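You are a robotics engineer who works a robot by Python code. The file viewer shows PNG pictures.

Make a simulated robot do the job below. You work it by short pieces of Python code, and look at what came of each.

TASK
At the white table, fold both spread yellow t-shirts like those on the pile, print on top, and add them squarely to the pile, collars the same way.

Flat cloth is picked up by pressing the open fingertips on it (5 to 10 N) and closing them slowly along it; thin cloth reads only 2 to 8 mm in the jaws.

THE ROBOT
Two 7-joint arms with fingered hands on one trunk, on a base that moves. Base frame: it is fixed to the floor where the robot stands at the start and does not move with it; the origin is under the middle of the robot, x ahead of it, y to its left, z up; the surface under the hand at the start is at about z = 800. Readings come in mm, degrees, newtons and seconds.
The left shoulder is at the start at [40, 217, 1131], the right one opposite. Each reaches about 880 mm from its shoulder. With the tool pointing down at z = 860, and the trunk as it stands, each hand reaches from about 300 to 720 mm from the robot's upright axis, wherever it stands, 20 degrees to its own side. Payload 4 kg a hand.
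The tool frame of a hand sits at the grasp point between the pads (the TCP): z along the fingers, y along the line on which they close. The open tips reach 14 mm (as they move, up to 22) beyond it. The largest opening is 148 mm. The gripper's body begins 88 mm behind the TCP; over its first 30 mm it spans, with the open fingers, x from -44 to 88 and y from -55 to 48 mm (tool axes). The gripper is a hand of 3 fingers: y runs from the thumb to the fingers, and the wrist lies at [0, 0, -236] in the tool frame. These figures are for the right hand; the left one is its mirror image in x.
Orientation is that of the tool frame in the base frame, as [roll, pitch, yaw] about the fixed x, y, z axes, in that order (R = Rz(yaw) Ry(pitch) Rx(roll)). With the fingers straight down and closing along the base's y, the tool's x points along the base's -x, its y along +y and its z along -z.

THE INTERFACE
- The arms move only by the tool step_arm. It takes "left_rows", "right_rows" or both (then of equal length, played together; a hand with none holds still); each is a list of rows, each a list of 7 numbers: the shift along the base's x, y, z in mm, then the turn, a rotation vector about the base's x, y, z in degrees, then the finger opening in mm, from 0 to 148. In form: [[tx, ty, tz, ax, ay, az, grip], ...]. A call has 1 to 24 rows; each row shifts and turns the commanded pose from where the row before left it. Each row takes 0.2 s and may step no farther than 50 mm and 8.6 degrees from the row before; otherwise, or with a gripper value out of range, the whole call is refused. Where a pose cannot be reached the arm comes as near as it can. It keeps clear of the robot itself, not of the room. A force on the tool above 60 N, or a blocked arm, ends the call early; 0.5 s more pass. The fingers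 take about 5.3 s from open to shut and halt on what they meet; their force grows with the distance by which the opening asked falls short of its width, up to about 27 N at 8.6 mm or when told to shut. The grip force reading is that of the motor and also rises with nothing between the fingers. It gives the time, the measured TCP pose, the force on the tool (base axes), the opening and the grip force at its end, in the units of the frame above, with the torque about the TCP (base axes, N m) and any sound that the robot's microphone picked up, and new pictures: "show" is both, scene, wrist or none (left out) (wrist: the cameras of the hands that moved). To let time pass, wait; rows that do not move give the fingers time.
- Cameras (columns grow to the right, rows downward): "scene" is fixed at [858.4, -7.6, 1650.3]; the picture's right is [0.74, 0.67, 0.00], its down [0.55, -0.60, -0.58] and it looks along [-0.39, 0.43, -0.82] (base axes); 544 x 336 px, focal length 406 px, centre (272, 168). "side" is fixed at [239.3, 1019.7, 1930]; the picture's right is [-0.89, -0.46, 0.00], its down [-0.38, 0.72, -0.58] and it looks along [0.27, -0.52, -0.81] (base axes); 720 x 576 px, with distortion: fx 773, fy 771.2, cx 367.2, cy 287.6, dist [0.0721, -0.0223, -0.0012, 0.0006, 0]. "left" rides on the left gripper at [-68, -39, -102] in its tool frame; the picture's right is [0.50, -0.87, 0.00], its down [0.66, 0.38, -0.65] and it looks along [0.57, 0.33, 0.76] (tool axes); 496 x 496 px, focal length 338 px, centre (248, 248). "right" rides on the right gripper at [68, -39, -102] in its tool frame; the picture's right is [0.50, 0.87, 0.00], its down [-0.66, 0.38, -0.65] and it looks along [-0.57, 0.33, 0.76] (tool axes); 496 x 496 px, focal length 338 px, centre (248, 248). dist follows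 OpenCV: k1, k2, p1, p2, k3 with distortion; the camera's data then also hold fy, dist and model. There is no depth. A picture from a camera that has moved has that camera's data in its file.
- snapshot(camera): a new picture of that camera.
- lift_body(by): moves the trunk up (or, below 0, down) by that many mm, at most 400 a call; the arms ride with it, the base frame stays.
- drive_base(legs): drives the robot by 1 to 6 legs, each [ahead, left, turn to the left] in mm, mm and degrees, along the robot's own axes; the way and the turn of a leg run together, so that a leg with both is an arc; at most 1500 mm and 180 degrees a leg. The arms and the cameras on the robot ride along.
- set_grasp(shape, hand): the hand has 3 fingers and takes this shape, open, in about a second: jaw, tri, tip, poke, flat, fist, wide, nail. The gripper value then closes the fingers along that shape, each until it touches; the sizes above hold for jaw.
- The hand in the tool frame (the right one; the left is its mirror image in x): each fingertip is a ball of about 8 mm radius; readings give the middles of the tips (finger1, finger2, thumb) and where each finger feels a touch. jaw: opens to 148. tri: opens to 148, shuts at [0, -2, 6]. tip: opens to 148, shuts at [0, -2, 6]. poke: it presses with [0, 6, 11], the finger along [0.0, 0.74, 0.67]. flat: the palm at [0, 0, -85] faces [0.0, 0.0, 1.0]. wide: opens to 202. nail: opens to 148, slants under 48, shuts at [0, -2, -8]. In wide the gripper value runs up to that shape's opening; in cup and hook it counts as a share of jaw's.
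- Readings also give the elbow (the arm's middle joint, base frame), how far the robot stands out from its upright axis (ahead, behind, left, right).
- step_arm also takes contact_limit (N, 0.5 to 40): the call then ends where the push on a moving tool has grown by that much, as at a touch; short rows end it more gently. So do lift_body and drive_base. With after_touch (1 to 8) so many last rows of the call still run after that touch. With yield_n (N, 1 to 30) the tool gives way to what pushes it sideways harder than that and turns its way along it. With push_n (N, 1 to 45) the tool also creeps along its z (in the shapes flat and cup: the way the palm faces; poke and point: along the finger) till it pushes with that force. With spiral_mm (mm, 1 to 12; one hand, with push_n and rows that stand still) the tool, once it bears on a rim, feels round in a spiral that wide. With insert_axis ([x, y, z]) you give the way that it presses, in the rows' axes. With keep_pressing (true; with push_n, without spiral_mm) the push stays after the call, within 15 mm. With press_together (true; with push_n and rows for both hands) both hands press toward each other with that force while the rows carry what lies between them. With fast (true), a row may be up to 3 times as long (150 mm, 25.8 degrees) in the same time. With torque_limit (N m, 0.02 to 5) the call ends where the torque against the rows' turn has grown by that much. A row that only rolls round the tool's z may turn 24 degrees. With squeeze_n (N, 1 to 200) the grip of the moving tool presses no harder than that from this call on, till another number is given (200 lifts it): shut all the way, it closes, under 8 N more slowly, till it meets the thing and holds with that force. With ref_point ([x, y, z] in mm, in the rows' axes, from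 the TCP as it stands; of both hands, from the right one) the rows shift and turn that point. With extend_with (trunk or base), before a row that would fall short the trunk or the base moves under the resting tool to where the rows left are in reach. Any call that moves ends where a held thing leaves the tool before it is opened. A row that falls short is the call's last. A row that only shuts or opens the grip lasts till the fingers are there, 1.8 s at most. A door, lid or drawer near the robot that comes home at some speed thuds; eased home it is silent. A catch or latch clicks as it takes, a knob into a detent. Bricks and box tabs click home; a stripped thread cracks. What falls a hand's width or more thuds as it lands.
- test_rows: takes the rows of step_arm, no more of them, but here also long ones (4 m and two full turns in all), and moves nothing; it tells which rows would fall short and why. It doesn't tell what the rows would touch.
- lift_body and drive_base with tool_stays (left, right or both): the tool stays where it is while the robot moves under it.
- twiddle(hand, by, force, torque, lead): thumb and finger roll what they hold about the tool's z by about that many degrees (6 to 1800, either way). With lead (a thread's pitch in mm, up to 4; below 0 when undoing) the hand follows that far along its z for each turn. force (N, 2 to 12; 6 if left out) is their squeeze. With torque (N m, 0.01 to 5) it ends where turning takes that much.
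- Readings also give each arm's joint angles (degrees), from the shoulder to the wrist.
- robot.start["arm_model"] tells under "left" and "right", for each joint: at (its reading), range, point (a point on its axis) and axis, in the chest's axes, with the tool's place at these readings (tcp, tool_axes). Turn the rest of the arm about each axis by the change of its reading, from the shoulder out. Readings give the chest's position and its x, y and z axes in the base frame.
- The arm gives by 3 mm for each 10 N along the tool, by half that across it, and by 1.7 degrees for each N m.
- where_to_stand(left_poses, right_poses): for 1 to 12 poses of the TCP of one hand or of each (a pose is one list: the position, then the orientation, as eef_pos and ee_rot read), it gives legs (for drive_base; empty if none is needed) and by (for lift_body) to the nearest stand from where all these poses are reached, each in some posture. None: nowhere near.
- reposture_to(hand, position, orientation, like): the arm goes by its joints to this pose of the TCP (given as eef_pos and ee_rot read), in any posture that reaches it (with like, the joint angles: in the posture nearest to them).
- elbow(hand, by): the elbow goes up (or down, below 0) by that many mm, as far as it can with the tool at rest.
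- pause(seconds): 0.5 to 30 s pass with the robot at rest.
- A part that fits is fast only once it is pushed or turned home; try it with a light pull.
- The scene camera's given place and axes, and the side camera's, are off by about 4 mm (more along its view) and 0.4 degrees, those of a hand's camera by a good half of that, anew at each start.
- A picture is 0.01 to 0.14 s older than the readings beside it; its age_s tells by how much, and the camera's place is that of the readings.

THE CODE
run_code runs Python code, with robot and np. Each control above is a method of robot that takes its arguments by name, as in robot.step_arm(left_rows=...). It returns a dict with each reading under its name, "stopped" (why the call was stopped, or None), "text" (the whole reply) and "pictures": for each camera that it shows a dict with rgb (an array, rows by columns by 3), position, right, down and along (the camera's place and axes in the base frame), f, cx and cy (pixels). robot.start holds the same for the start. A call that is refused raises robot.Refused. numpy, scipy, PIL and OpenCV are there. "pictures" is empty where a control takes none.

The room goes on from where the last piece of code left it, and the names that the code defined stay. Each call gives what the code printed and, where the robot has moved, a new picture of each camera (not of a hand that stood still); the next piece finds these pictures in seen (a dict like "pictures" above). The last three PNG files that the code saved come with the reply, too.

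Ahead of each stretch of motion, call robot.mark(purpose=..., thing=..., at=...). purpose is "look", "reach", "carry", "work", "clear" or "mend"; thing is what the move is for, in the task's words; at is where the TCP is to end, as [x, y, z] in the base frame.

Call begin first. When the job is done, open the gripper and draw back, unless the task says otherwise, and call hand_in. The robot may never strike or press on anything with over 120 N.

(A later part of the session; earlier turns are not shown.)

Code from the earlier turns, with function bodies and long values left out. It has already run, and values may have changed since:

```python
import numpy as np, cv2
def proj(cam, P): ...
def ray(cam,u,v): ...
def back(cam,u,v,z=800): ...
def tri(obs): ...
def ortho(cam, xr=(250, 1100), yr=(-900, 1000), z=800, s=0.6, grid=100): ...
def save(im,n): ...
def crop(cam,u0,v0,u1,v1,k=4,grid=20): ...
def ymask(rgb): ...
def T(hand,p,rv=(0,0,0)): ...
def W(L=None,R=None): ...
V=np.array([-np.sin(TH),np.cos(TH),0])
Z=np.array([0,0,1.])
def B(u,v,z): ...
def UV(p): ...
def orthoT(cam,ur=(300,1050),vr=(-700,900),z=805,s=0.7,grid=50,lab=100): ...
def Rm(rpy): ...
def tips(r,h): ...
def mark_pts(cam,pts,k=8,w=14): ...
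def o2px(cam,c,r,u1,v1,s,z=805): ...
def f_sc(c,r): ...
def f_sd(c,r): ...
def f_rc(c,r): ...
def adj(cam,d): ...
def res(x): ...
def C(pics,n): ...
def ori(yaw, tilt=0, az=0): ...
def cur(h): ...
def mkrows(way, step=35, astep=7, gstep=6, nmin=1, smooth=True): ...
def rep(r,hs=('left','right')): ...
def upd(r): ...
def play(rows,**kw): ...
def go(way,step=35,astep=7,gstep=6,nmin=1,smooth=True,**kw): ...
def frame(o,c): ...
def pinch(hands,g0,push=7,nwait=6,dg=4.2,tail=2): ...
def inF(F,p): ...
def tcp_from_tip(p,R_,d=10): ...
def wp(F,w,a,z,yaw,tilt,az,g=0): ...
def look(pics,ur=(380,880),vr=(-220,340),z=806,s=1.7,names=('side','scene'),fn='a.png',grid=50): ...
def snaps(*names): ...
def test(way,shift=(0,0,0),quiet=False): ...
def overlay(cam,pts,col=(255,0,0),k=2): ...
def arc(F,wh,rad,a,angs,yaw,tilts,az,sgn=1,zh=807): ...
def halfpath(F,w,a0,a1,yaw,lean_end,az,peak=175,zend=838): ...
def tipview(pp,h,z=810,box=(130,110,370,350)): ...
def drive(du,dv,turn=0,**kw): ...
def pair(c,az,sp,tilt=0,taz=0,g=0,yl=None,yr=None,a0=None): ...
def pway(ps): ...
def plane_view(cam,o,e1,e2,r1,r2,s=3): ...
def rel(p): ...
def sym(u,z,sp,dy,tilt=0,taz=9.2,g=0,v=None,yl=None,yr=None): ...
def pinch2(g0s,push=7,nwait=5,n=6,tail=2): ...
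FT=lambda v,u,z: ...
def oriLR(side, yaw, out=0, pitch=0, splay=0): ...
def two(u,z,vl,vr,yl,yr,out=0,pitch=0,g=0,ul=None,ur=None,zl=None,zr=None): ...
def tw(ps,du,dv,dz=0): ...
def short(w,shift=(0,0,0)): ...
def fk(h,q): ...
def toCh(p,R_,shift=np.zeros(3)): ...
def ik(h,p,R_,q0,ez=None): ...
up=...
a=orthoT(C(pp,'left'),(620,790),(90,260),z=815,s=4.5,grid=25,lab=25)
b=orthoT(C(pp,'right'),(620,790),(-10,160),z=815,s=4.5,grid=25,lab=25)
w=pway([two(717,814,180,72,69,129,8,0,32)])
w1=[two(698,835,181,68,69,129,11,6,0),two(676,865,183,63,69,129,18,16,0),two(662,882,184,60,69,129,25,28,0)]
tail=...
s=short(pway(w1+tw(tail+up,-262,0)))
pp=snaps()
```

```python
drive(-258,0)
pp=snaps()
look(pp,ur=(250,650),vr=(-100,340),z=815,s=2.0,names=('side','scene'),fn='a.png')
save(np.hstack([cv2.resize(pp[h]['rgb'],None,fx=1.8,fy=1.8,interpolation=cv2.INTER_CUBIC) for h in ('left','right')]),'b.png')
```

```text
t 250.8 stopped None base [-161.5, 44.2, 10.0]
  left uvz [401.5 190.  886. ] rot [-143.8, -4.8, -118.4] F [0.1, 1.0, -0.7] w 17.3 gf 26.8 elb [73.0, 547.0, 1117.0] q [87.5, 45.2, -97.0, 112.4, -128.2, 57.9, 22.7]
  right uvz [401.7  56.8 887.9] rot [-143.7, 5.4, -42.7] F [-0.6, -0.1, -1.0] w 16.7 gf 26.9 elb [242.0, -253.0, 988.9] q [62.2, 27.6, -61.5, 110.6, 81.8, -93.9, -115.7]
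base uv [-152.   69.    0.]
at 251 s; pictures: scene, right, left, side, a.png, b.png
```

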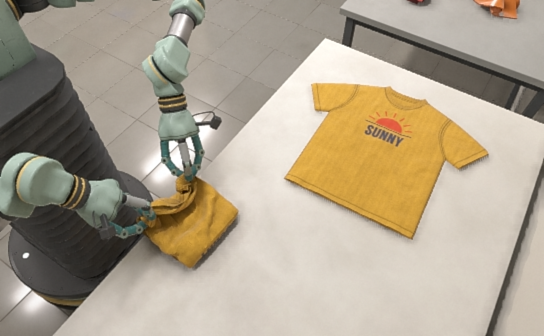

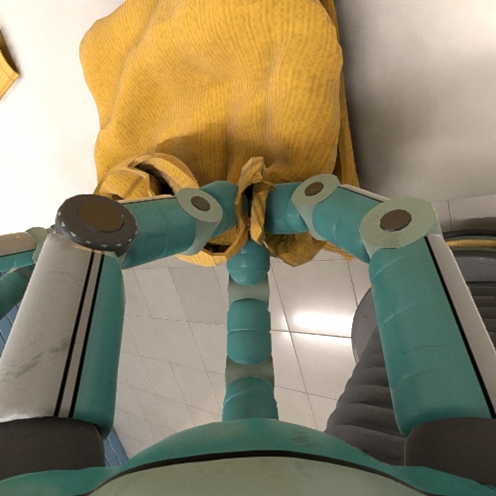

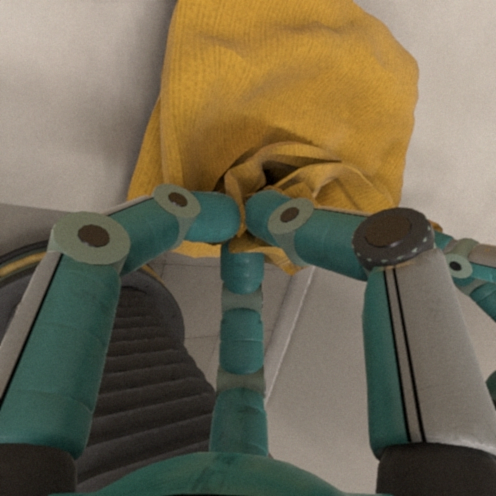

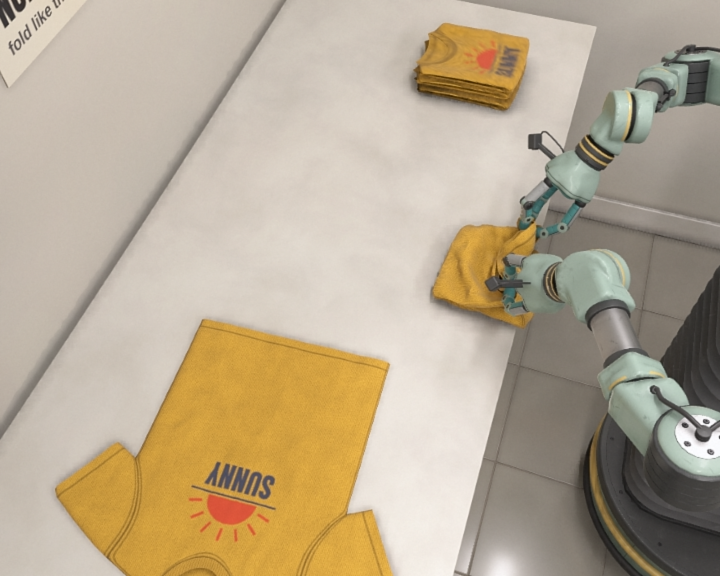

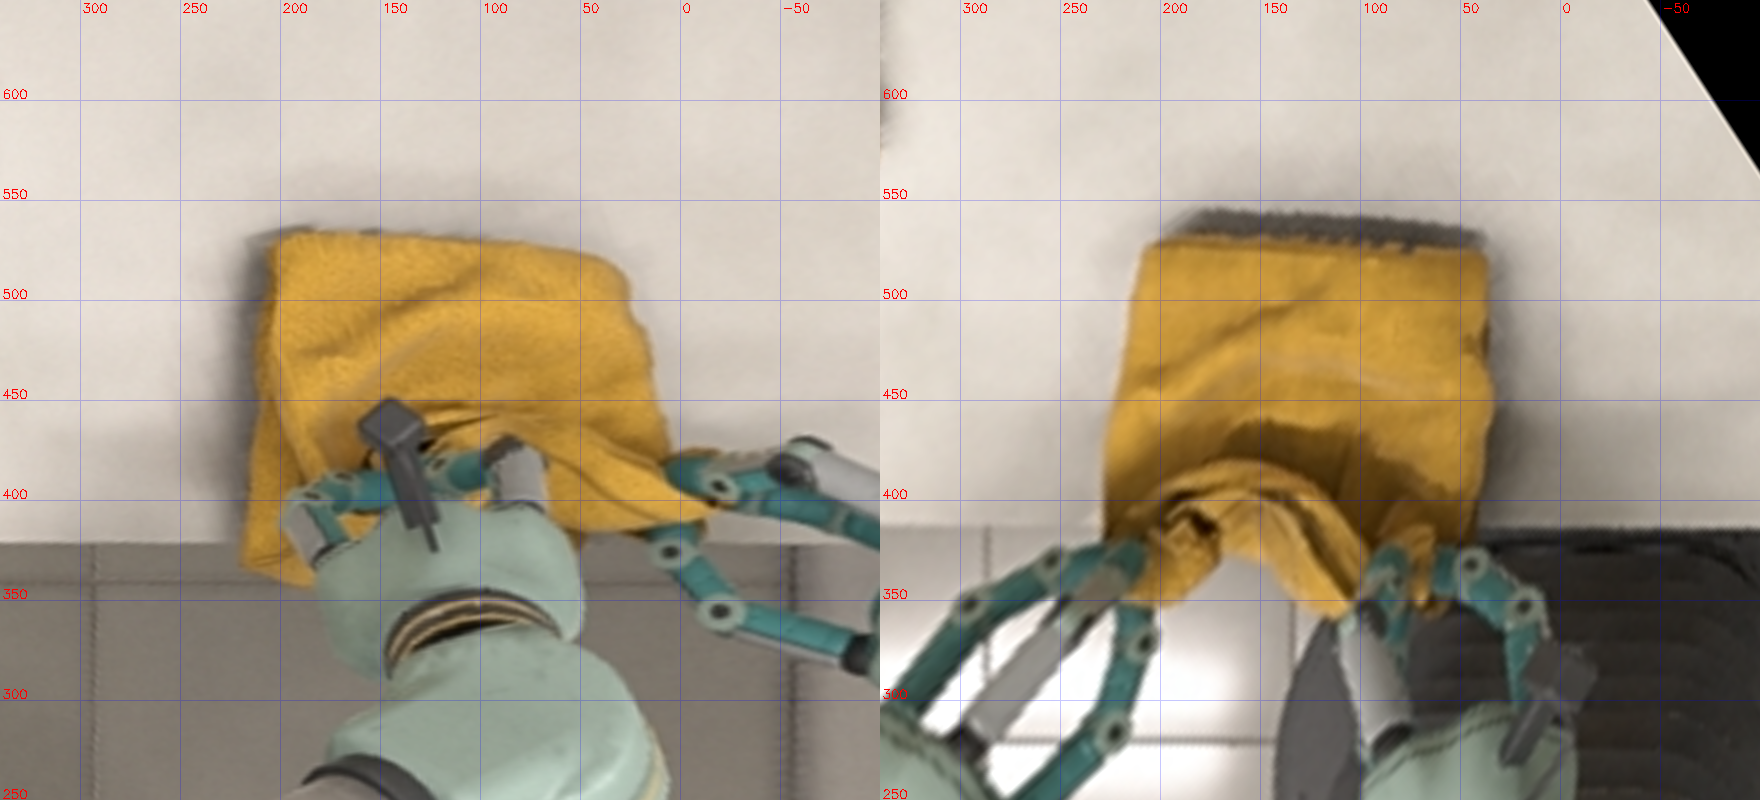

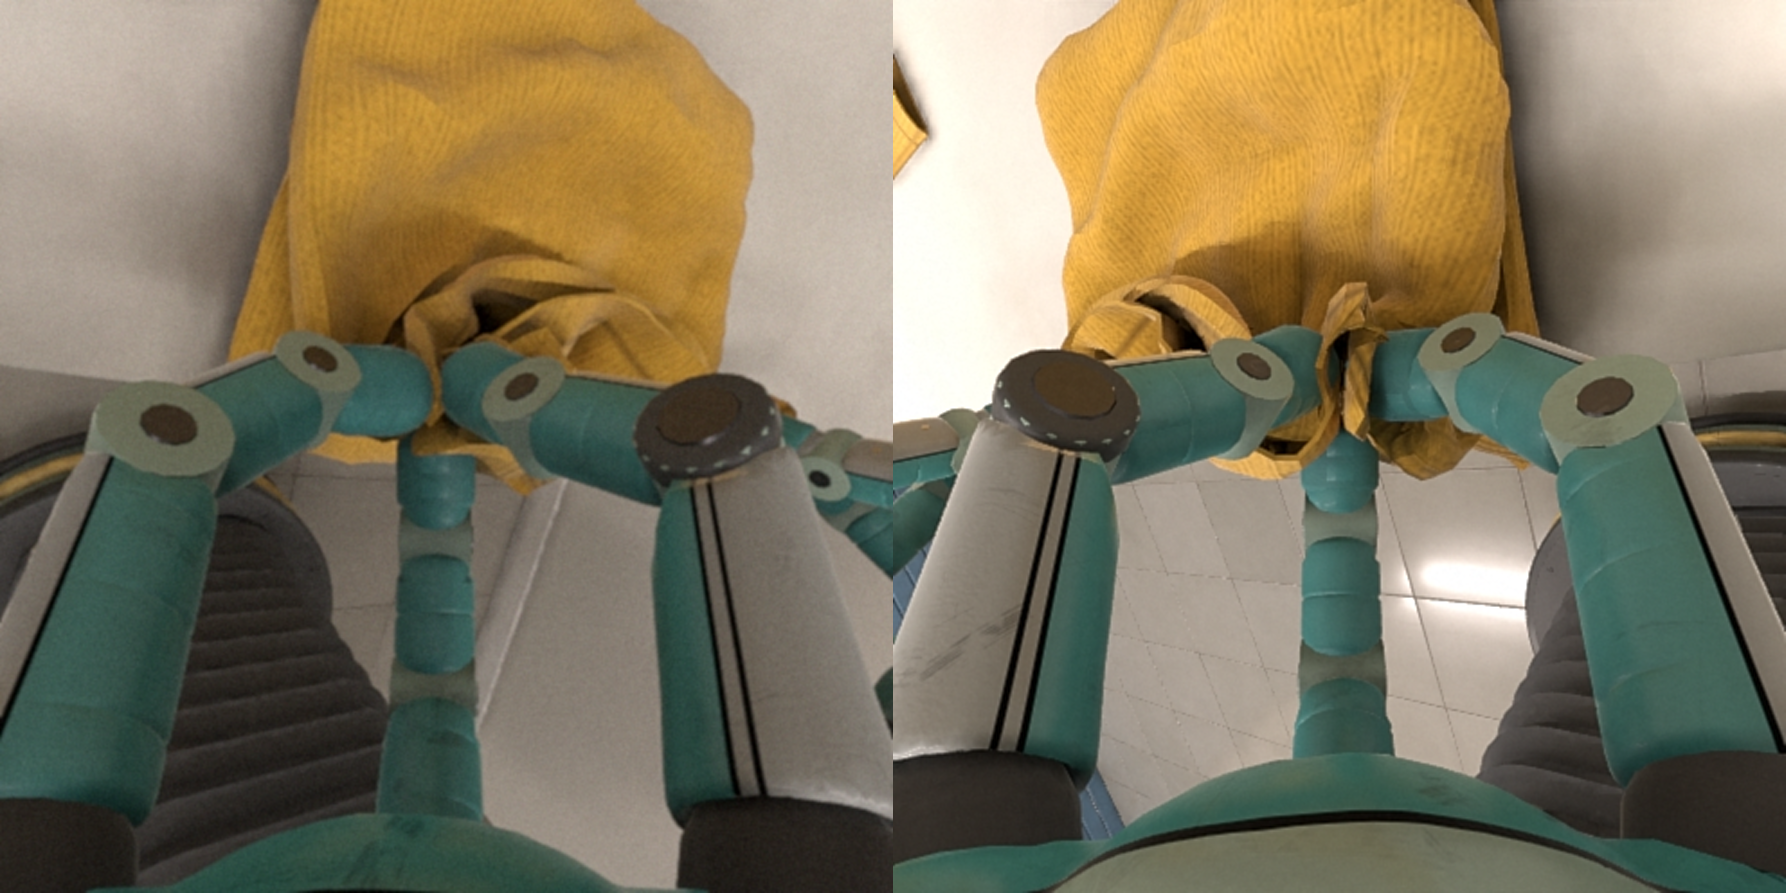

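```python
w=[two(402,874,187,56,69,129,33,42,0),two(397,860,190,53,69,129,38,58,0),two(388,846,191,52,69,129,38,74,0)]
tail=[two(335,840,200,45,99,99,35,88,40),two(330,805,205,40,159,39,35,90,70),two(365,805,180,65,159,39,35,90,70),two(335,815,180,65,159,39,35,90,0)]
s=short(pway(w+tail+up)); print(s); assert 'short' not in s
go(pway(w),step=15,astep=4.5)
pp=snaps()
look(pp,ur=(250,650),vr=(-100,340),z=820,s=2.0,names=('side','scene'),fn='a.png')
save(np.hstack([cv2.resize(pp[h]['rgb'],None,fx=1.8,fy=1.8,interpolation=cv2.INTER_CUBIC) for h in ('left','right')]),'b.png')
```

```text
every row is in reach
t 254.6 stopped None base [-161.5, 44.2, 10.0]
  left uvz [379.6 196.9 848.4] rot [-103.3, 19.7, -124.4] F [1.2, 1.9, 0.3] w 17.3 gf 27.5 elb [-89.0, 527.0, 888.0] q [20.5, 45.7, -42.9, 117.3, -164.2, 24.9, -1.0]
  right uvz [380.4  46.4 848.9] rot [-103.2, -19.4, -37.1] F [-1.2, 1.9, 0.4] w 16.2 gf 27.2 elb [98.0, -316.0, 853.0] q [24.9, 33.5, -50.8, 118.7, 13.1, -39.7, -151.5]
at 255 s; pictures: scene, right, left, side, a.png, b.png
```

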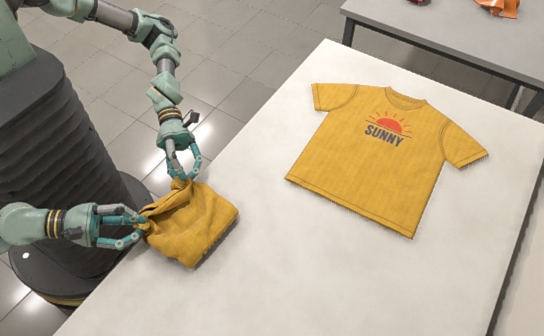

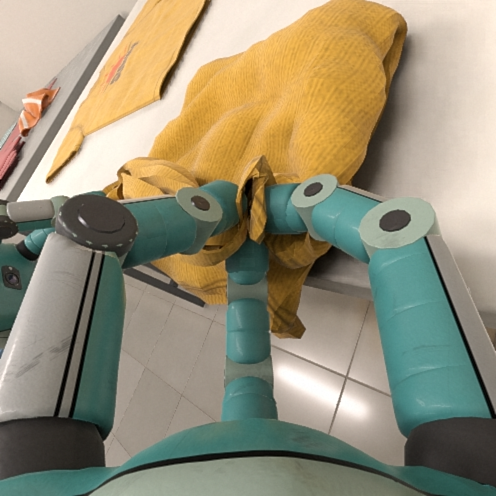

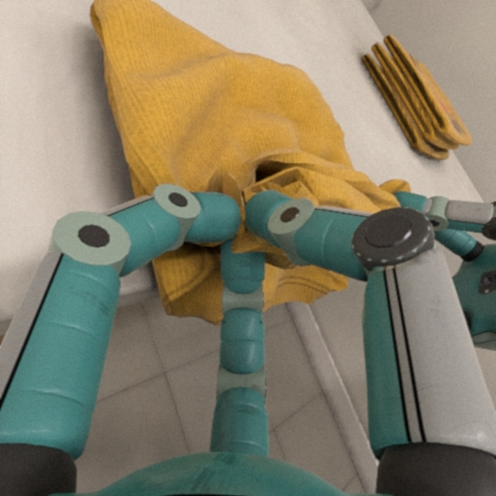

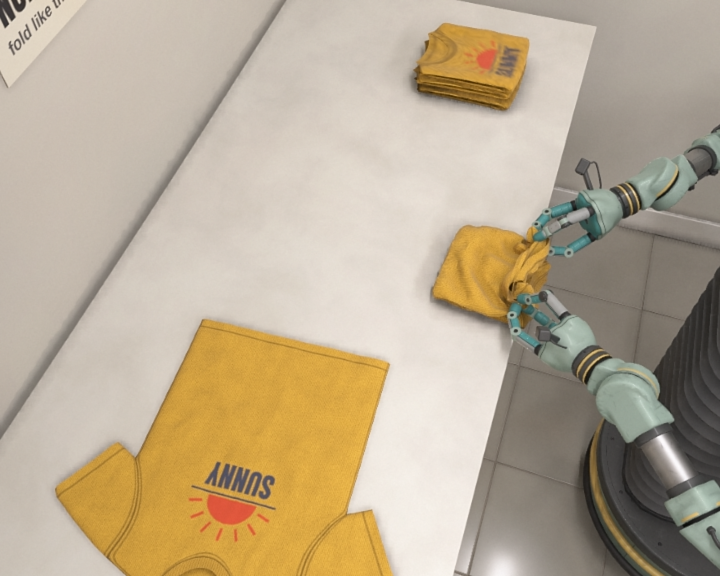

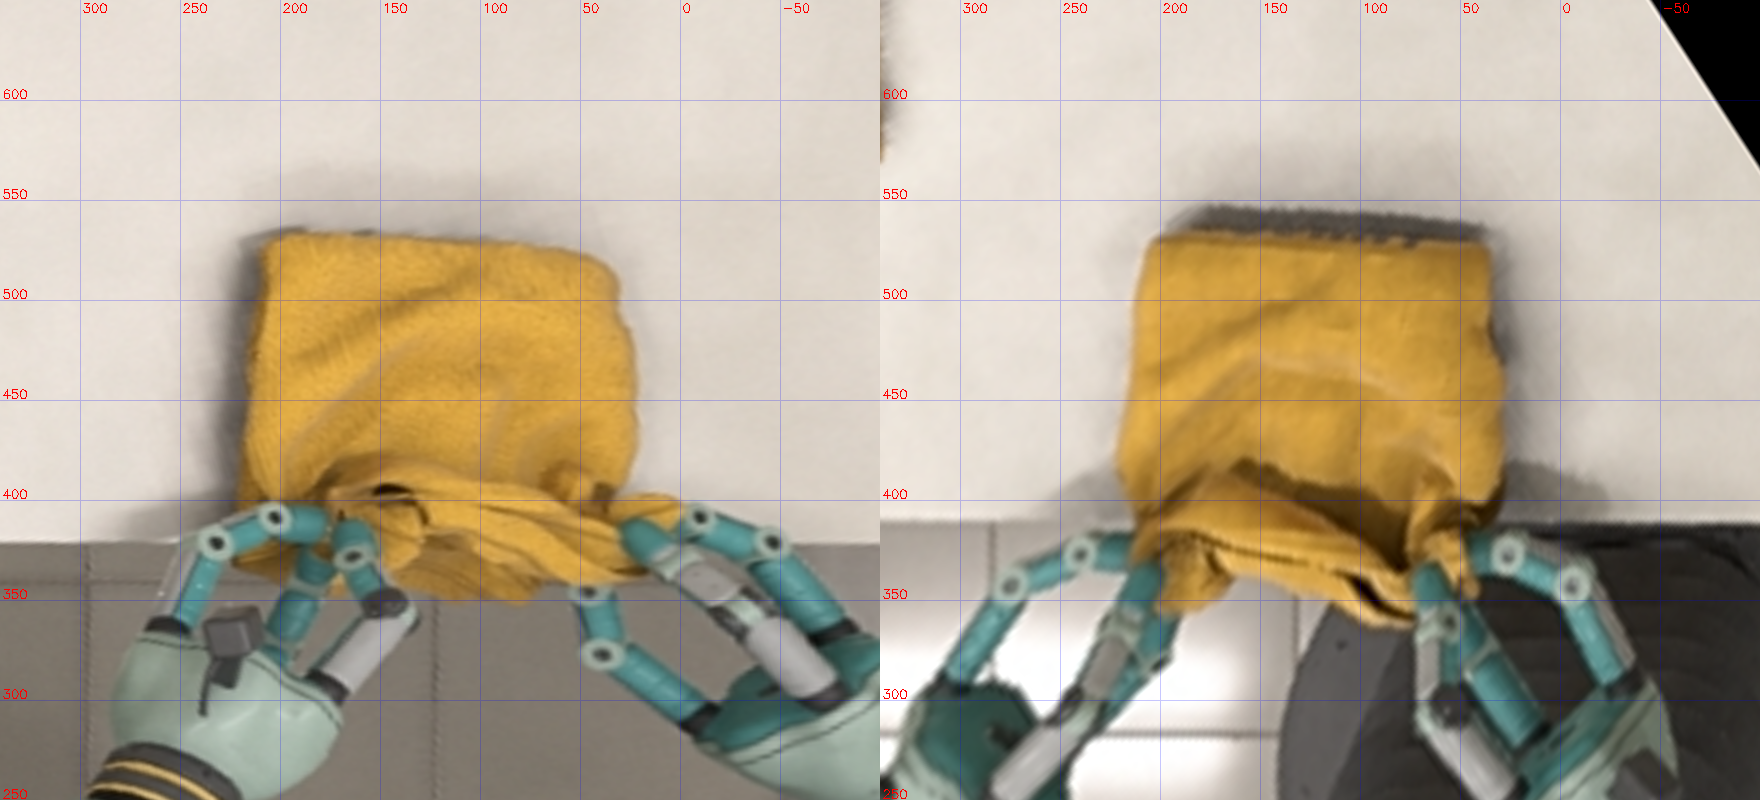

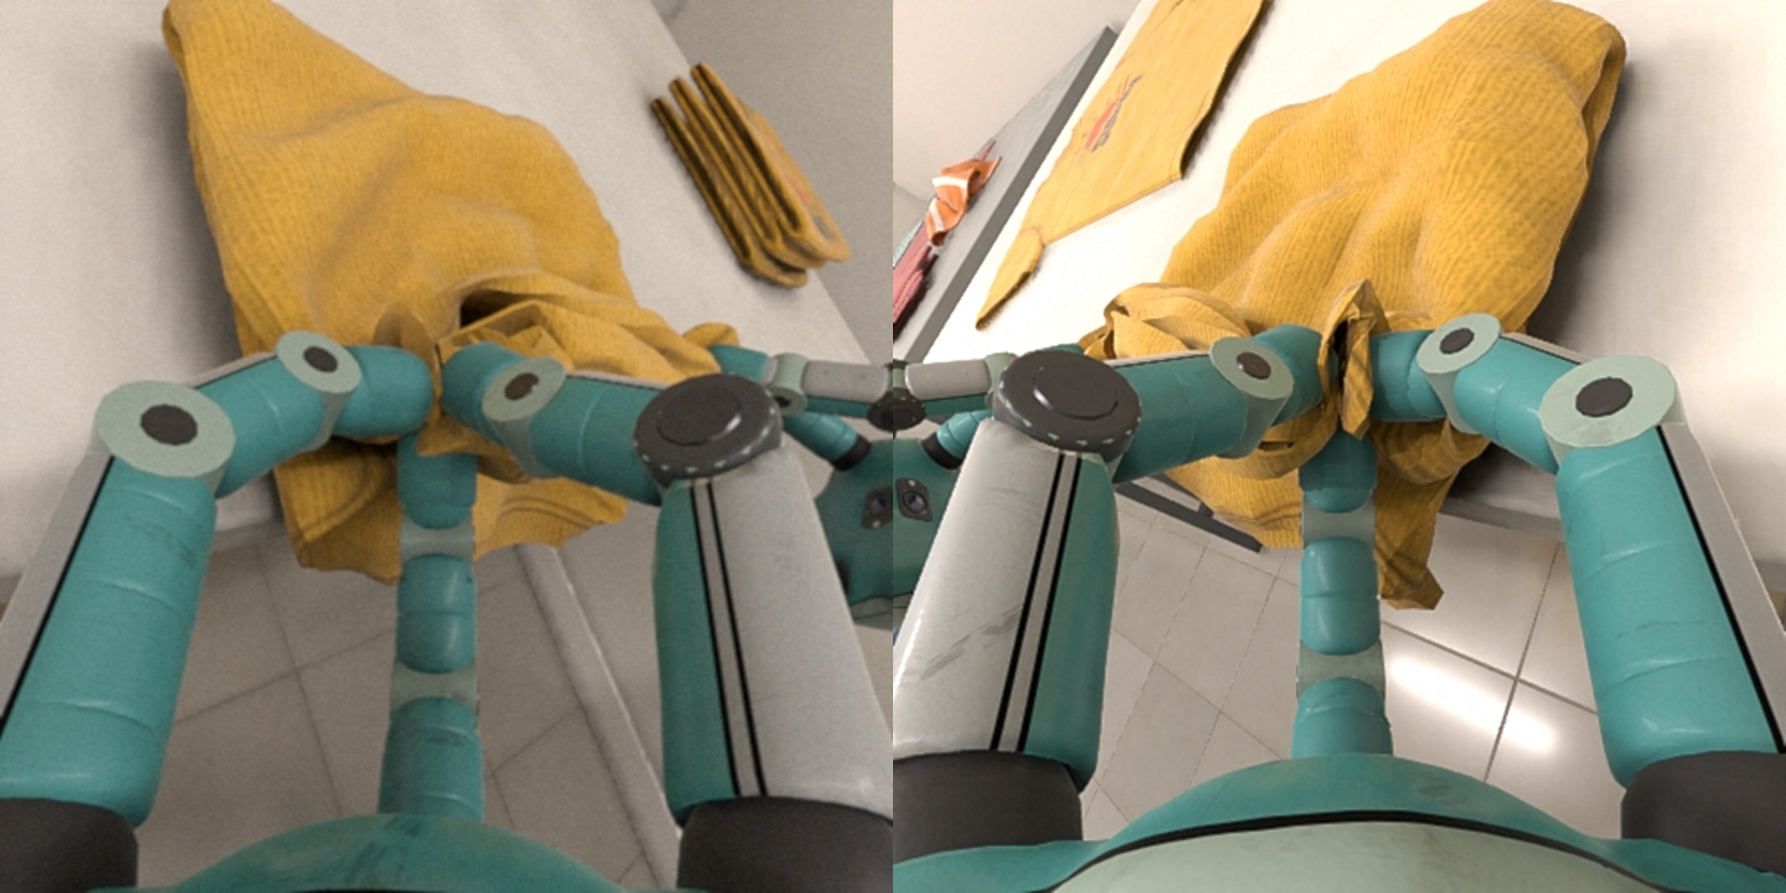

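```python
im1=cv2.resize(pp['left']['rgb'][130:370,110:440],None,fx=2.9,fy=2.9,interpolation=cv2.INTER_CUBIC)
im2=cv2.resize(pp['right']['rgb'][130:370,70:400],None,fx=2.9,fy=2.9,interpolation=cv2.INTER_CUBIC)
save(np.hstack([im1,im2]),'b.png')
for h in ('left','right'): print(h,UV(pp[h]['position']).round(0))
for px in [(348,283),(309,303),(320,293)]:
    X,e=tri([(C(pp,'left'),*px),(C(pp,'right'),301,337)]); print(px,UV(X).round(0),np.round(e,1))
ims=[plane_view(C(pp,h),B(358,0,0),-V,Z,(-260,20),(730,900),s=3.3) for h in ('left','right')]
save(np.hstack(ims),'a.png')
save(np.hstack([cv2.resize(pp['side']['rgb'][200:350,420:600],None,fx=5,fy=5,interpolation=cv2.INTER_CUBIC),cv2.resize(pp['scene']['rgb'][160:285,115:250],None,fx=6,fy=6,interpolation=cv2.INTER_CUBIC)]),'c.png')
```

```text
left [345. 290. 930.]
right [345. -47. 929.]
(348, 283) [350.  46. 792.] [0.2 0.2]
(309, 303) [349.  66. 763.] [1.7 1.7]
(320, 293) [351.  59. 772.] [0.4 0.4]
at 255 s; pictures: b.png, a.png, c.png
```

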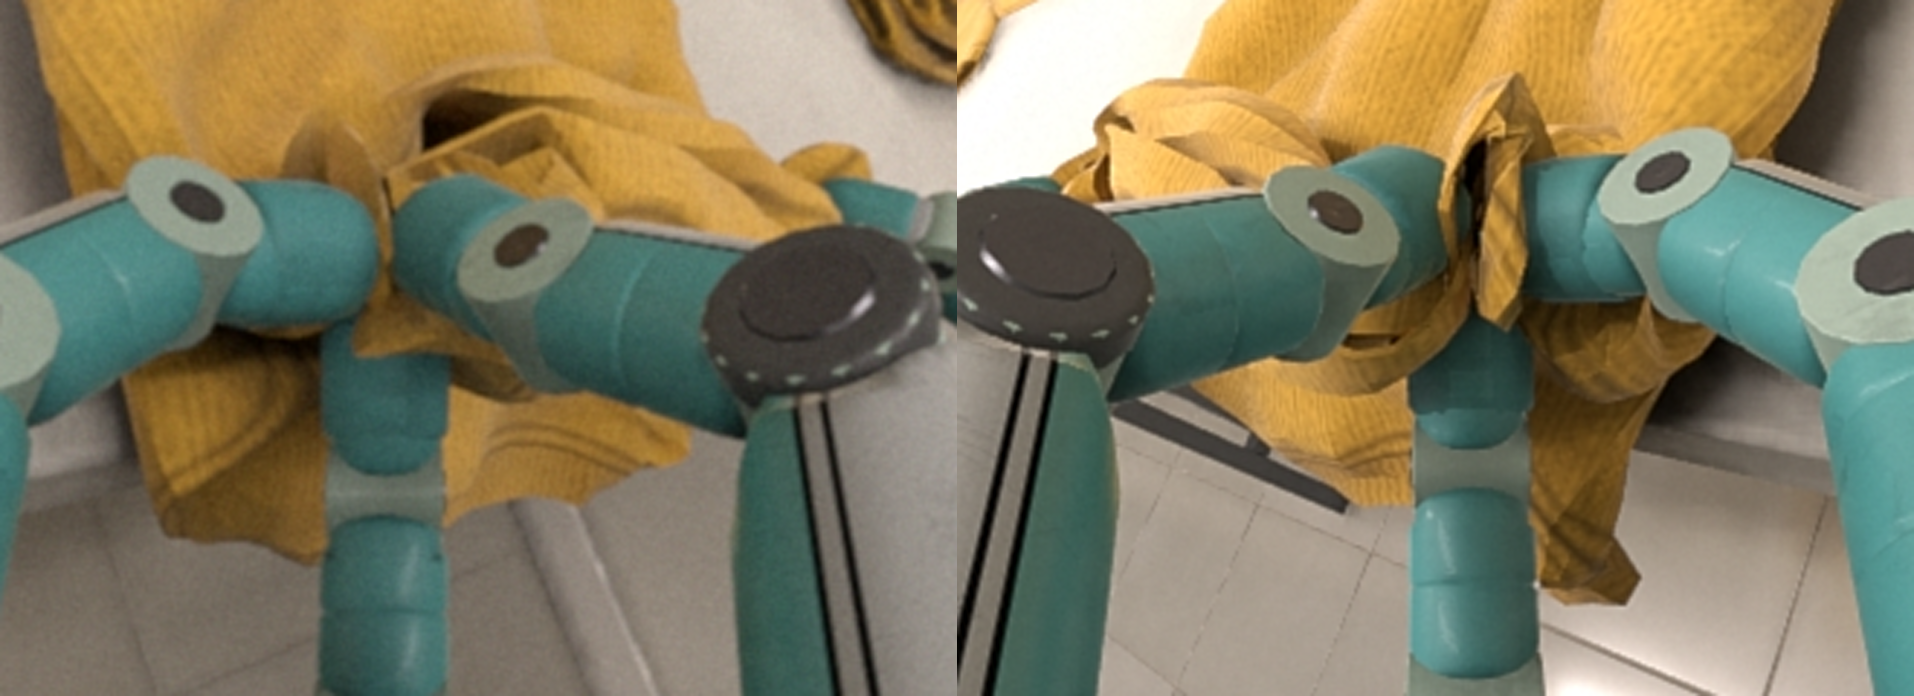

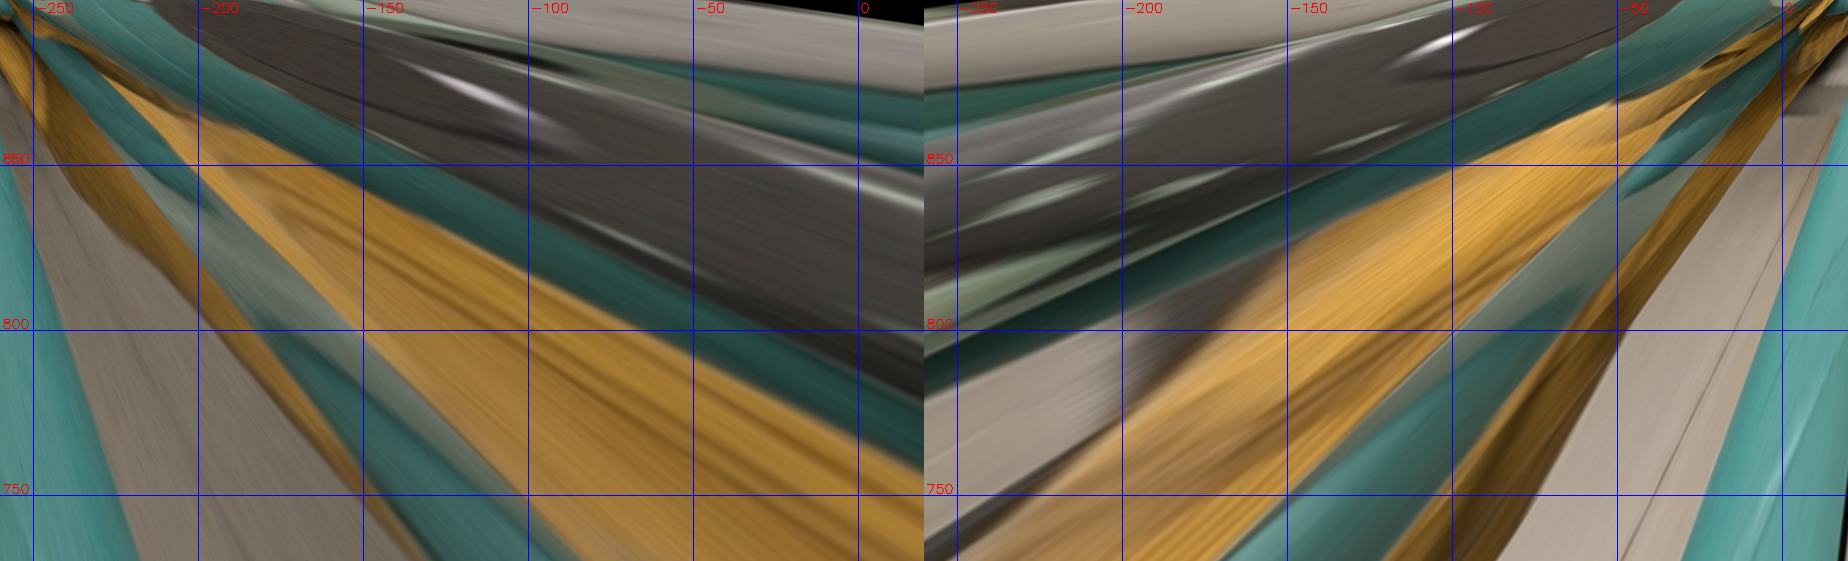

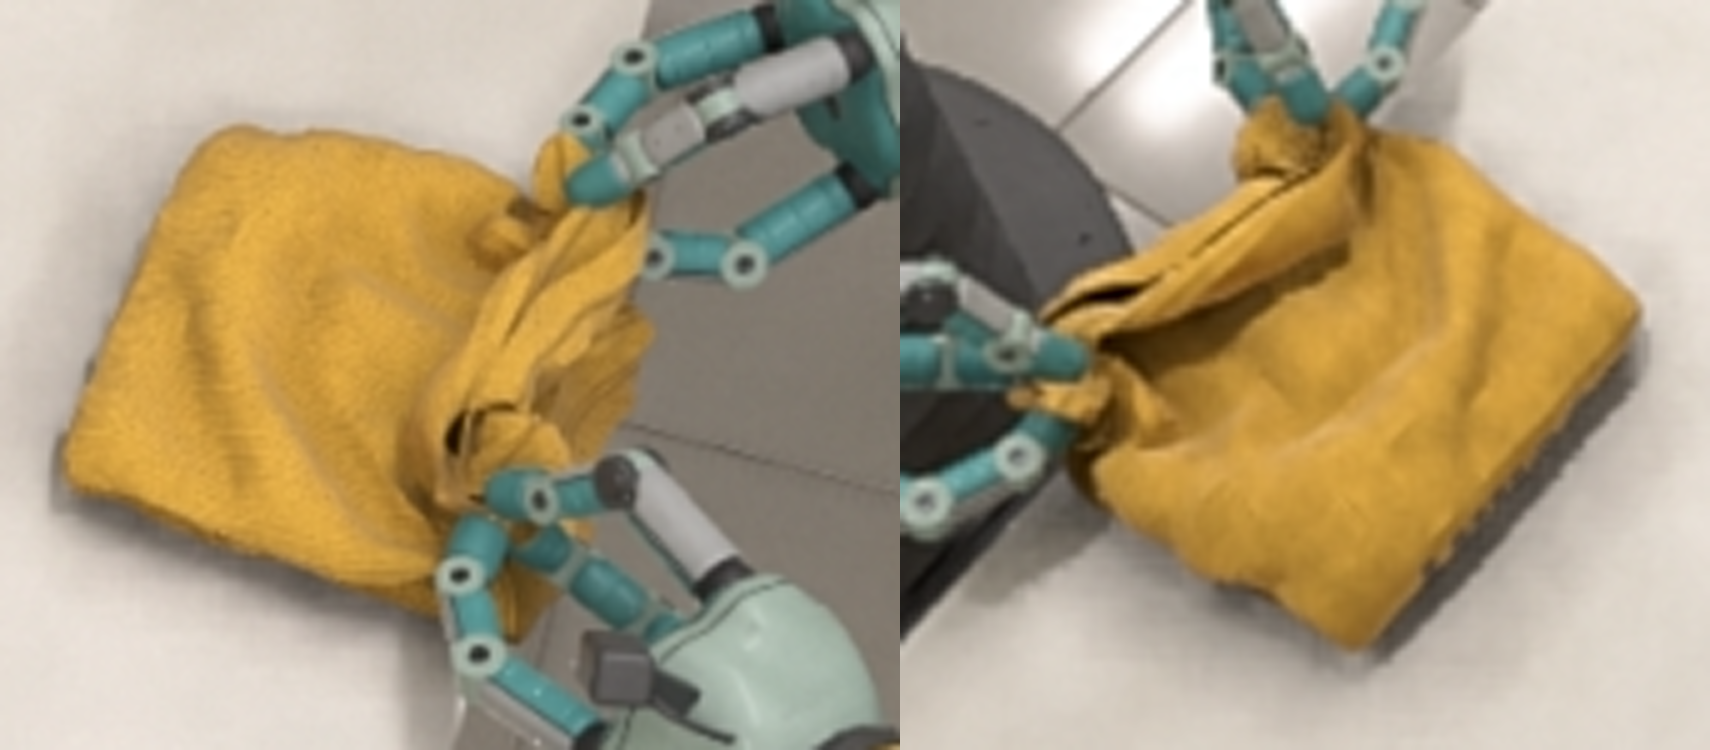

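```python
w=[two(383,847,191,52,69,129,38,88,0),two(382,847,191,52,69,129,38,88,22),two(366,844,195,48,69,129,38,90,30),two(335,836,212,31,69,129,38,90,40)]
tail=[two(325,820,212,31,110,88,36,90,55),two(325,805,208,36,159,39,35,90,70),two(365,805,180,65,159,39,35,90,70),two(335,815,180,65,159,39,35,90,0)]
s=short(pway(w+tail+up)); print(s); assert 'short' not in s
go(pway(w),step=14,astep=5,gstep=6,smooth=False)
pp=snaps()
look(pp,ur=(250,650),vr=(-100,340),z=820,s=2.0,names=('side','scene'),fn='a.png')
save(np.hstack([cv2.resize(pp[h]['rgb'],None,fx=1.8,fy=1.8,interpolation=cv2.INTER_CUBIC) for h in ('left','right')]),'b.png')
```

```text
every row is in reach
t 257.3 stopped None base [-161.5, 44.2, 10.0]
  left uvz [327.2 218.3 835.9] rot [-90.0, 30.2, -118.8] F [0.9, 1.7, 0.2] w 39.6 gf 0.0 elb [-172.0, 501.0, 854.0] q [0.6, 42.6, -30.2, 116.3, -153.9, 1.9, -21.1]
  right uvz [326.5  25.1 835.6] rot [-90.2, -29.5, -42.7] F [-1.7, 2.6, 1.1] w 39.8 gf 0.1 elb [9.0, -334.0, 821.0] q [7.1, 33.4, -43.4, 119.1, -24.2, -19.1, -147.6]
at 257 s; pictures: scene, right, left, side, a.png, b.png
```

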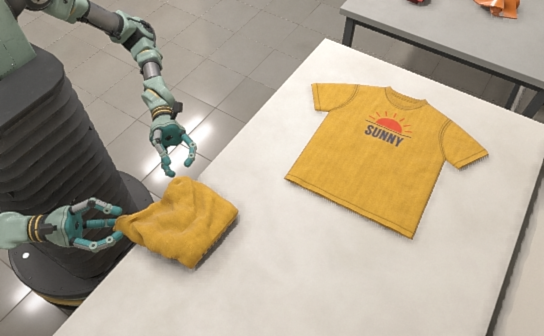

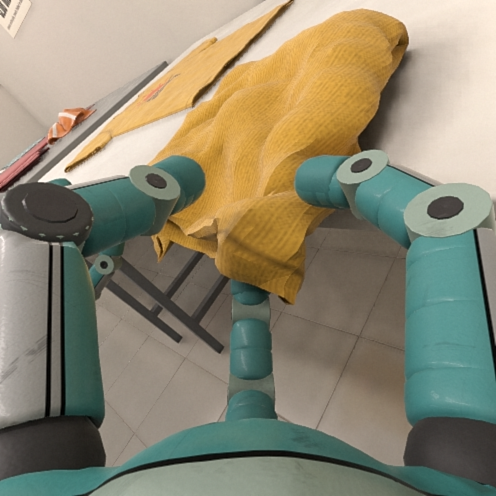

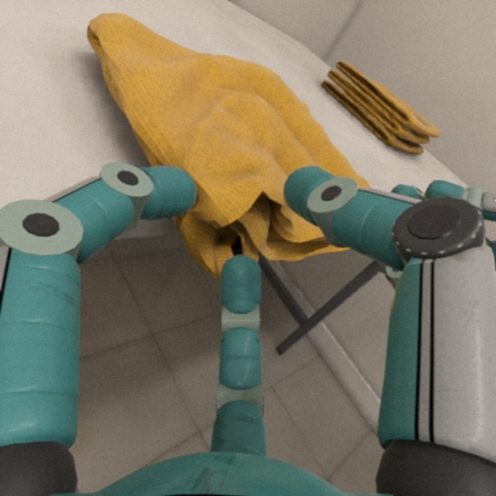

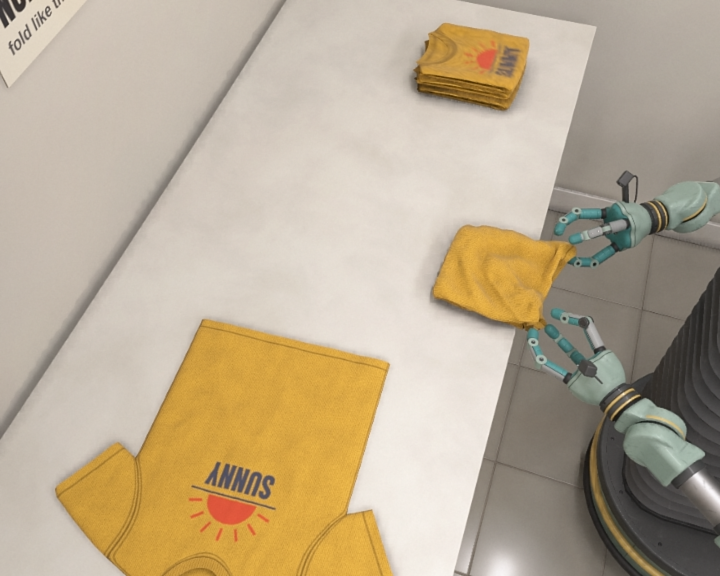

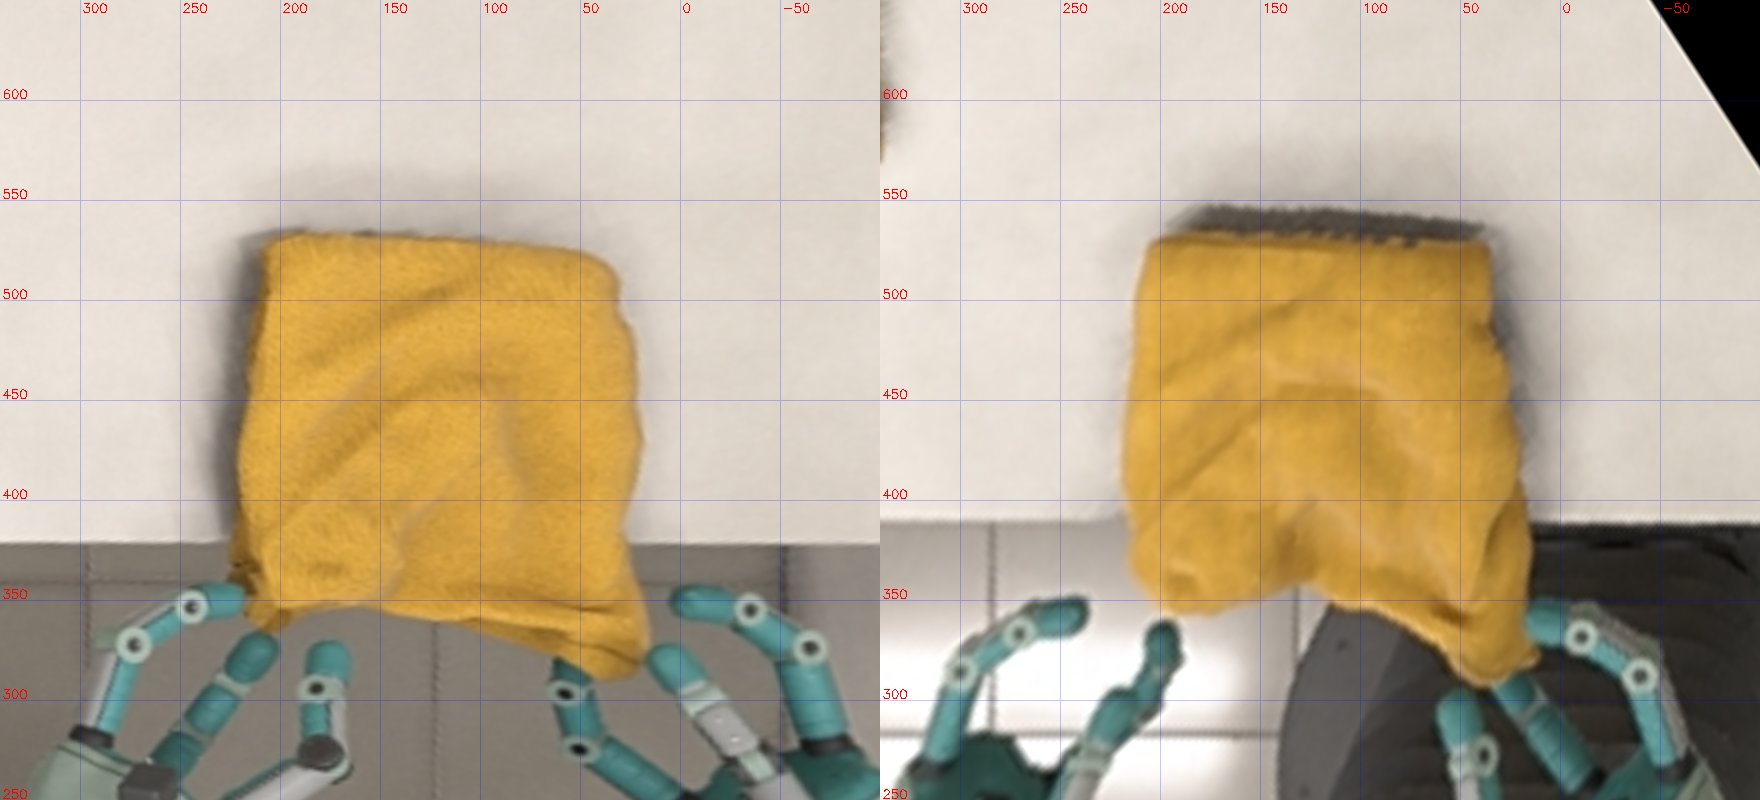

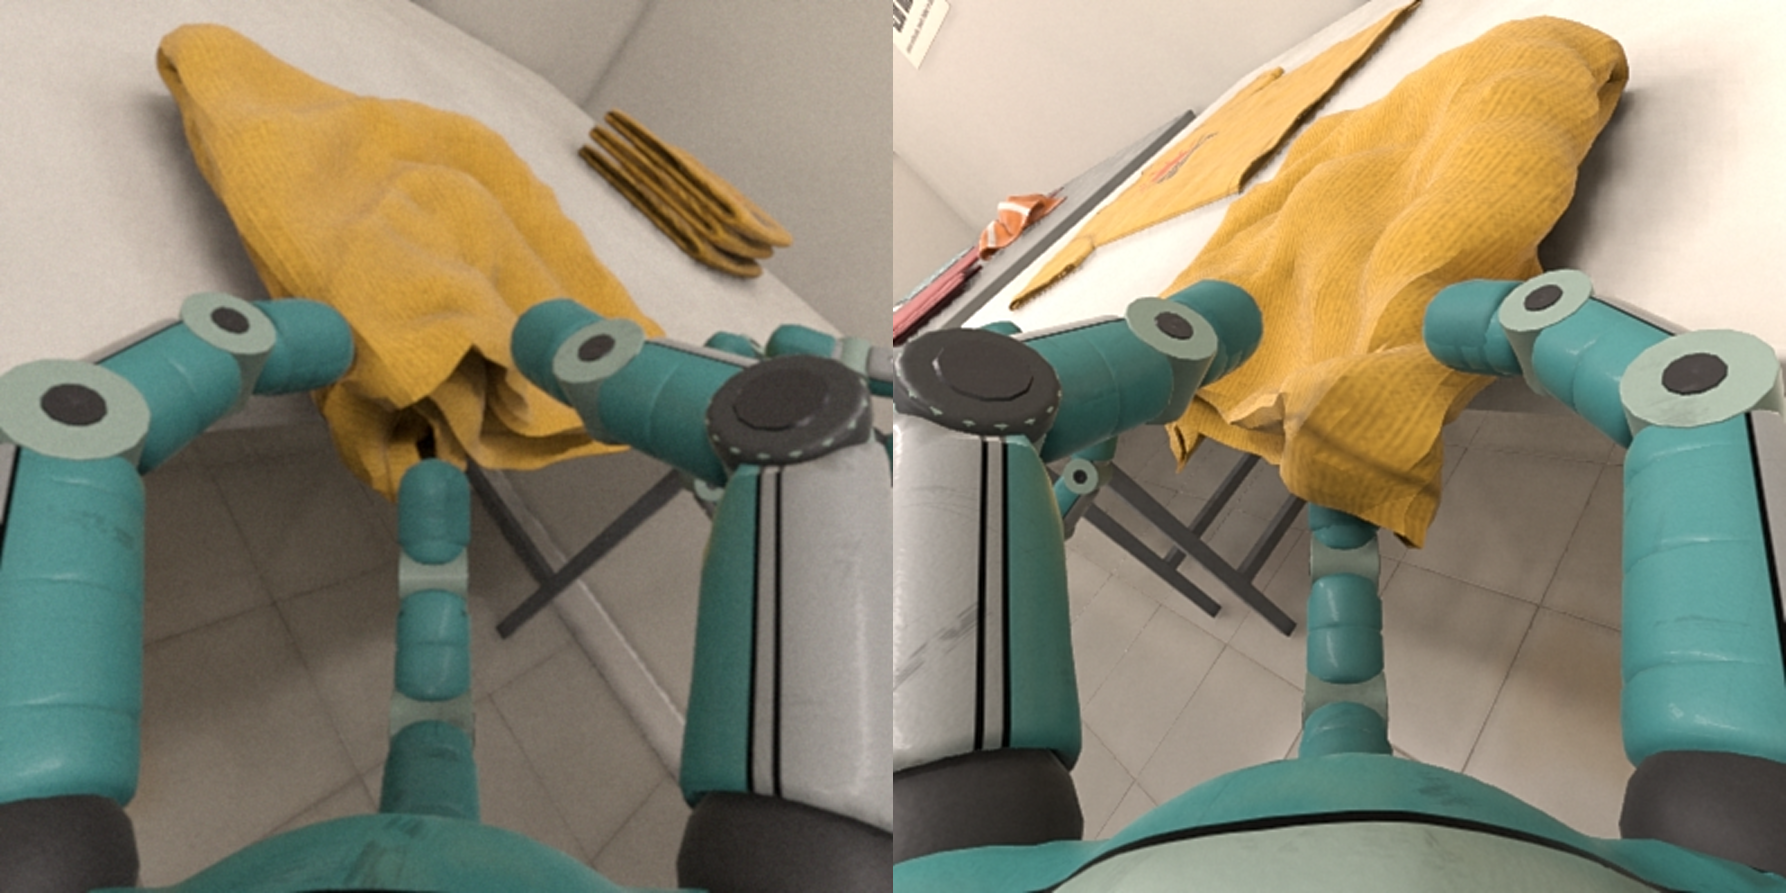

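```python
robot.mark(purpose='work',thing='yellow t-shirt (right hem corner)',at=[float(x) for x in B(335,62,838)])
R_=oriLR('right',129,38,90)
def rp(u,v,z,g,R_=R_): return (tcp_from_tip(B(u,v,z),R_),R_,g)
w={'right':[rp(338,34,832,28),rp(338,36,832,0),rp(338,37,832,0)]}
assert test(w,quiet=True)
go(w,step=12,gstep=5.5,smooth=False)
pp=snaps('right')
w={'right':[rp(340,66,838,0)]}
go(w,step=12)
pp=snaps()
look(pp,ur=(250,650),vr=(-100,340),z=820,s=2.0,names=('side','scene'),fn='a.png')
save(np.hstack([cv2.resize(pp[h]['rgb'],None,fx=1.8,fy=1.8,interpolation=cv2.INTER_CUBIC) for h in ('left','right')]),'b.png')
```

```text
t 260.9 stopped None base [-161.4, 44.2, 10.0]
  right uvz [330.   30.9 832.4] rot [-89.7, -30.1, -42.9] F [-1.9, 2.8, 0.7] w 13.4 gf 27.1 elb [9.0, -326.0, 817.0] q [7.2, 32.1, -43.4, 117.6, -25.7, -18.1, -148.1]
t 262.2 stopped None base [-161.5, 44.2, 10.0]
  right uvz [332.4  59.9 837.8] rot [-89.8, -29.5, -42.9] F [-2.0, 2.0, 1.1] w 13.4 gf 27.0 elb [21.0, -304.0, 811.0] q [10.0, 28.9, -46.8, 117.5, -24.2, -22.9, -148.1]
at 262 s; pictures: scene, right, side, a.png, b.png
```

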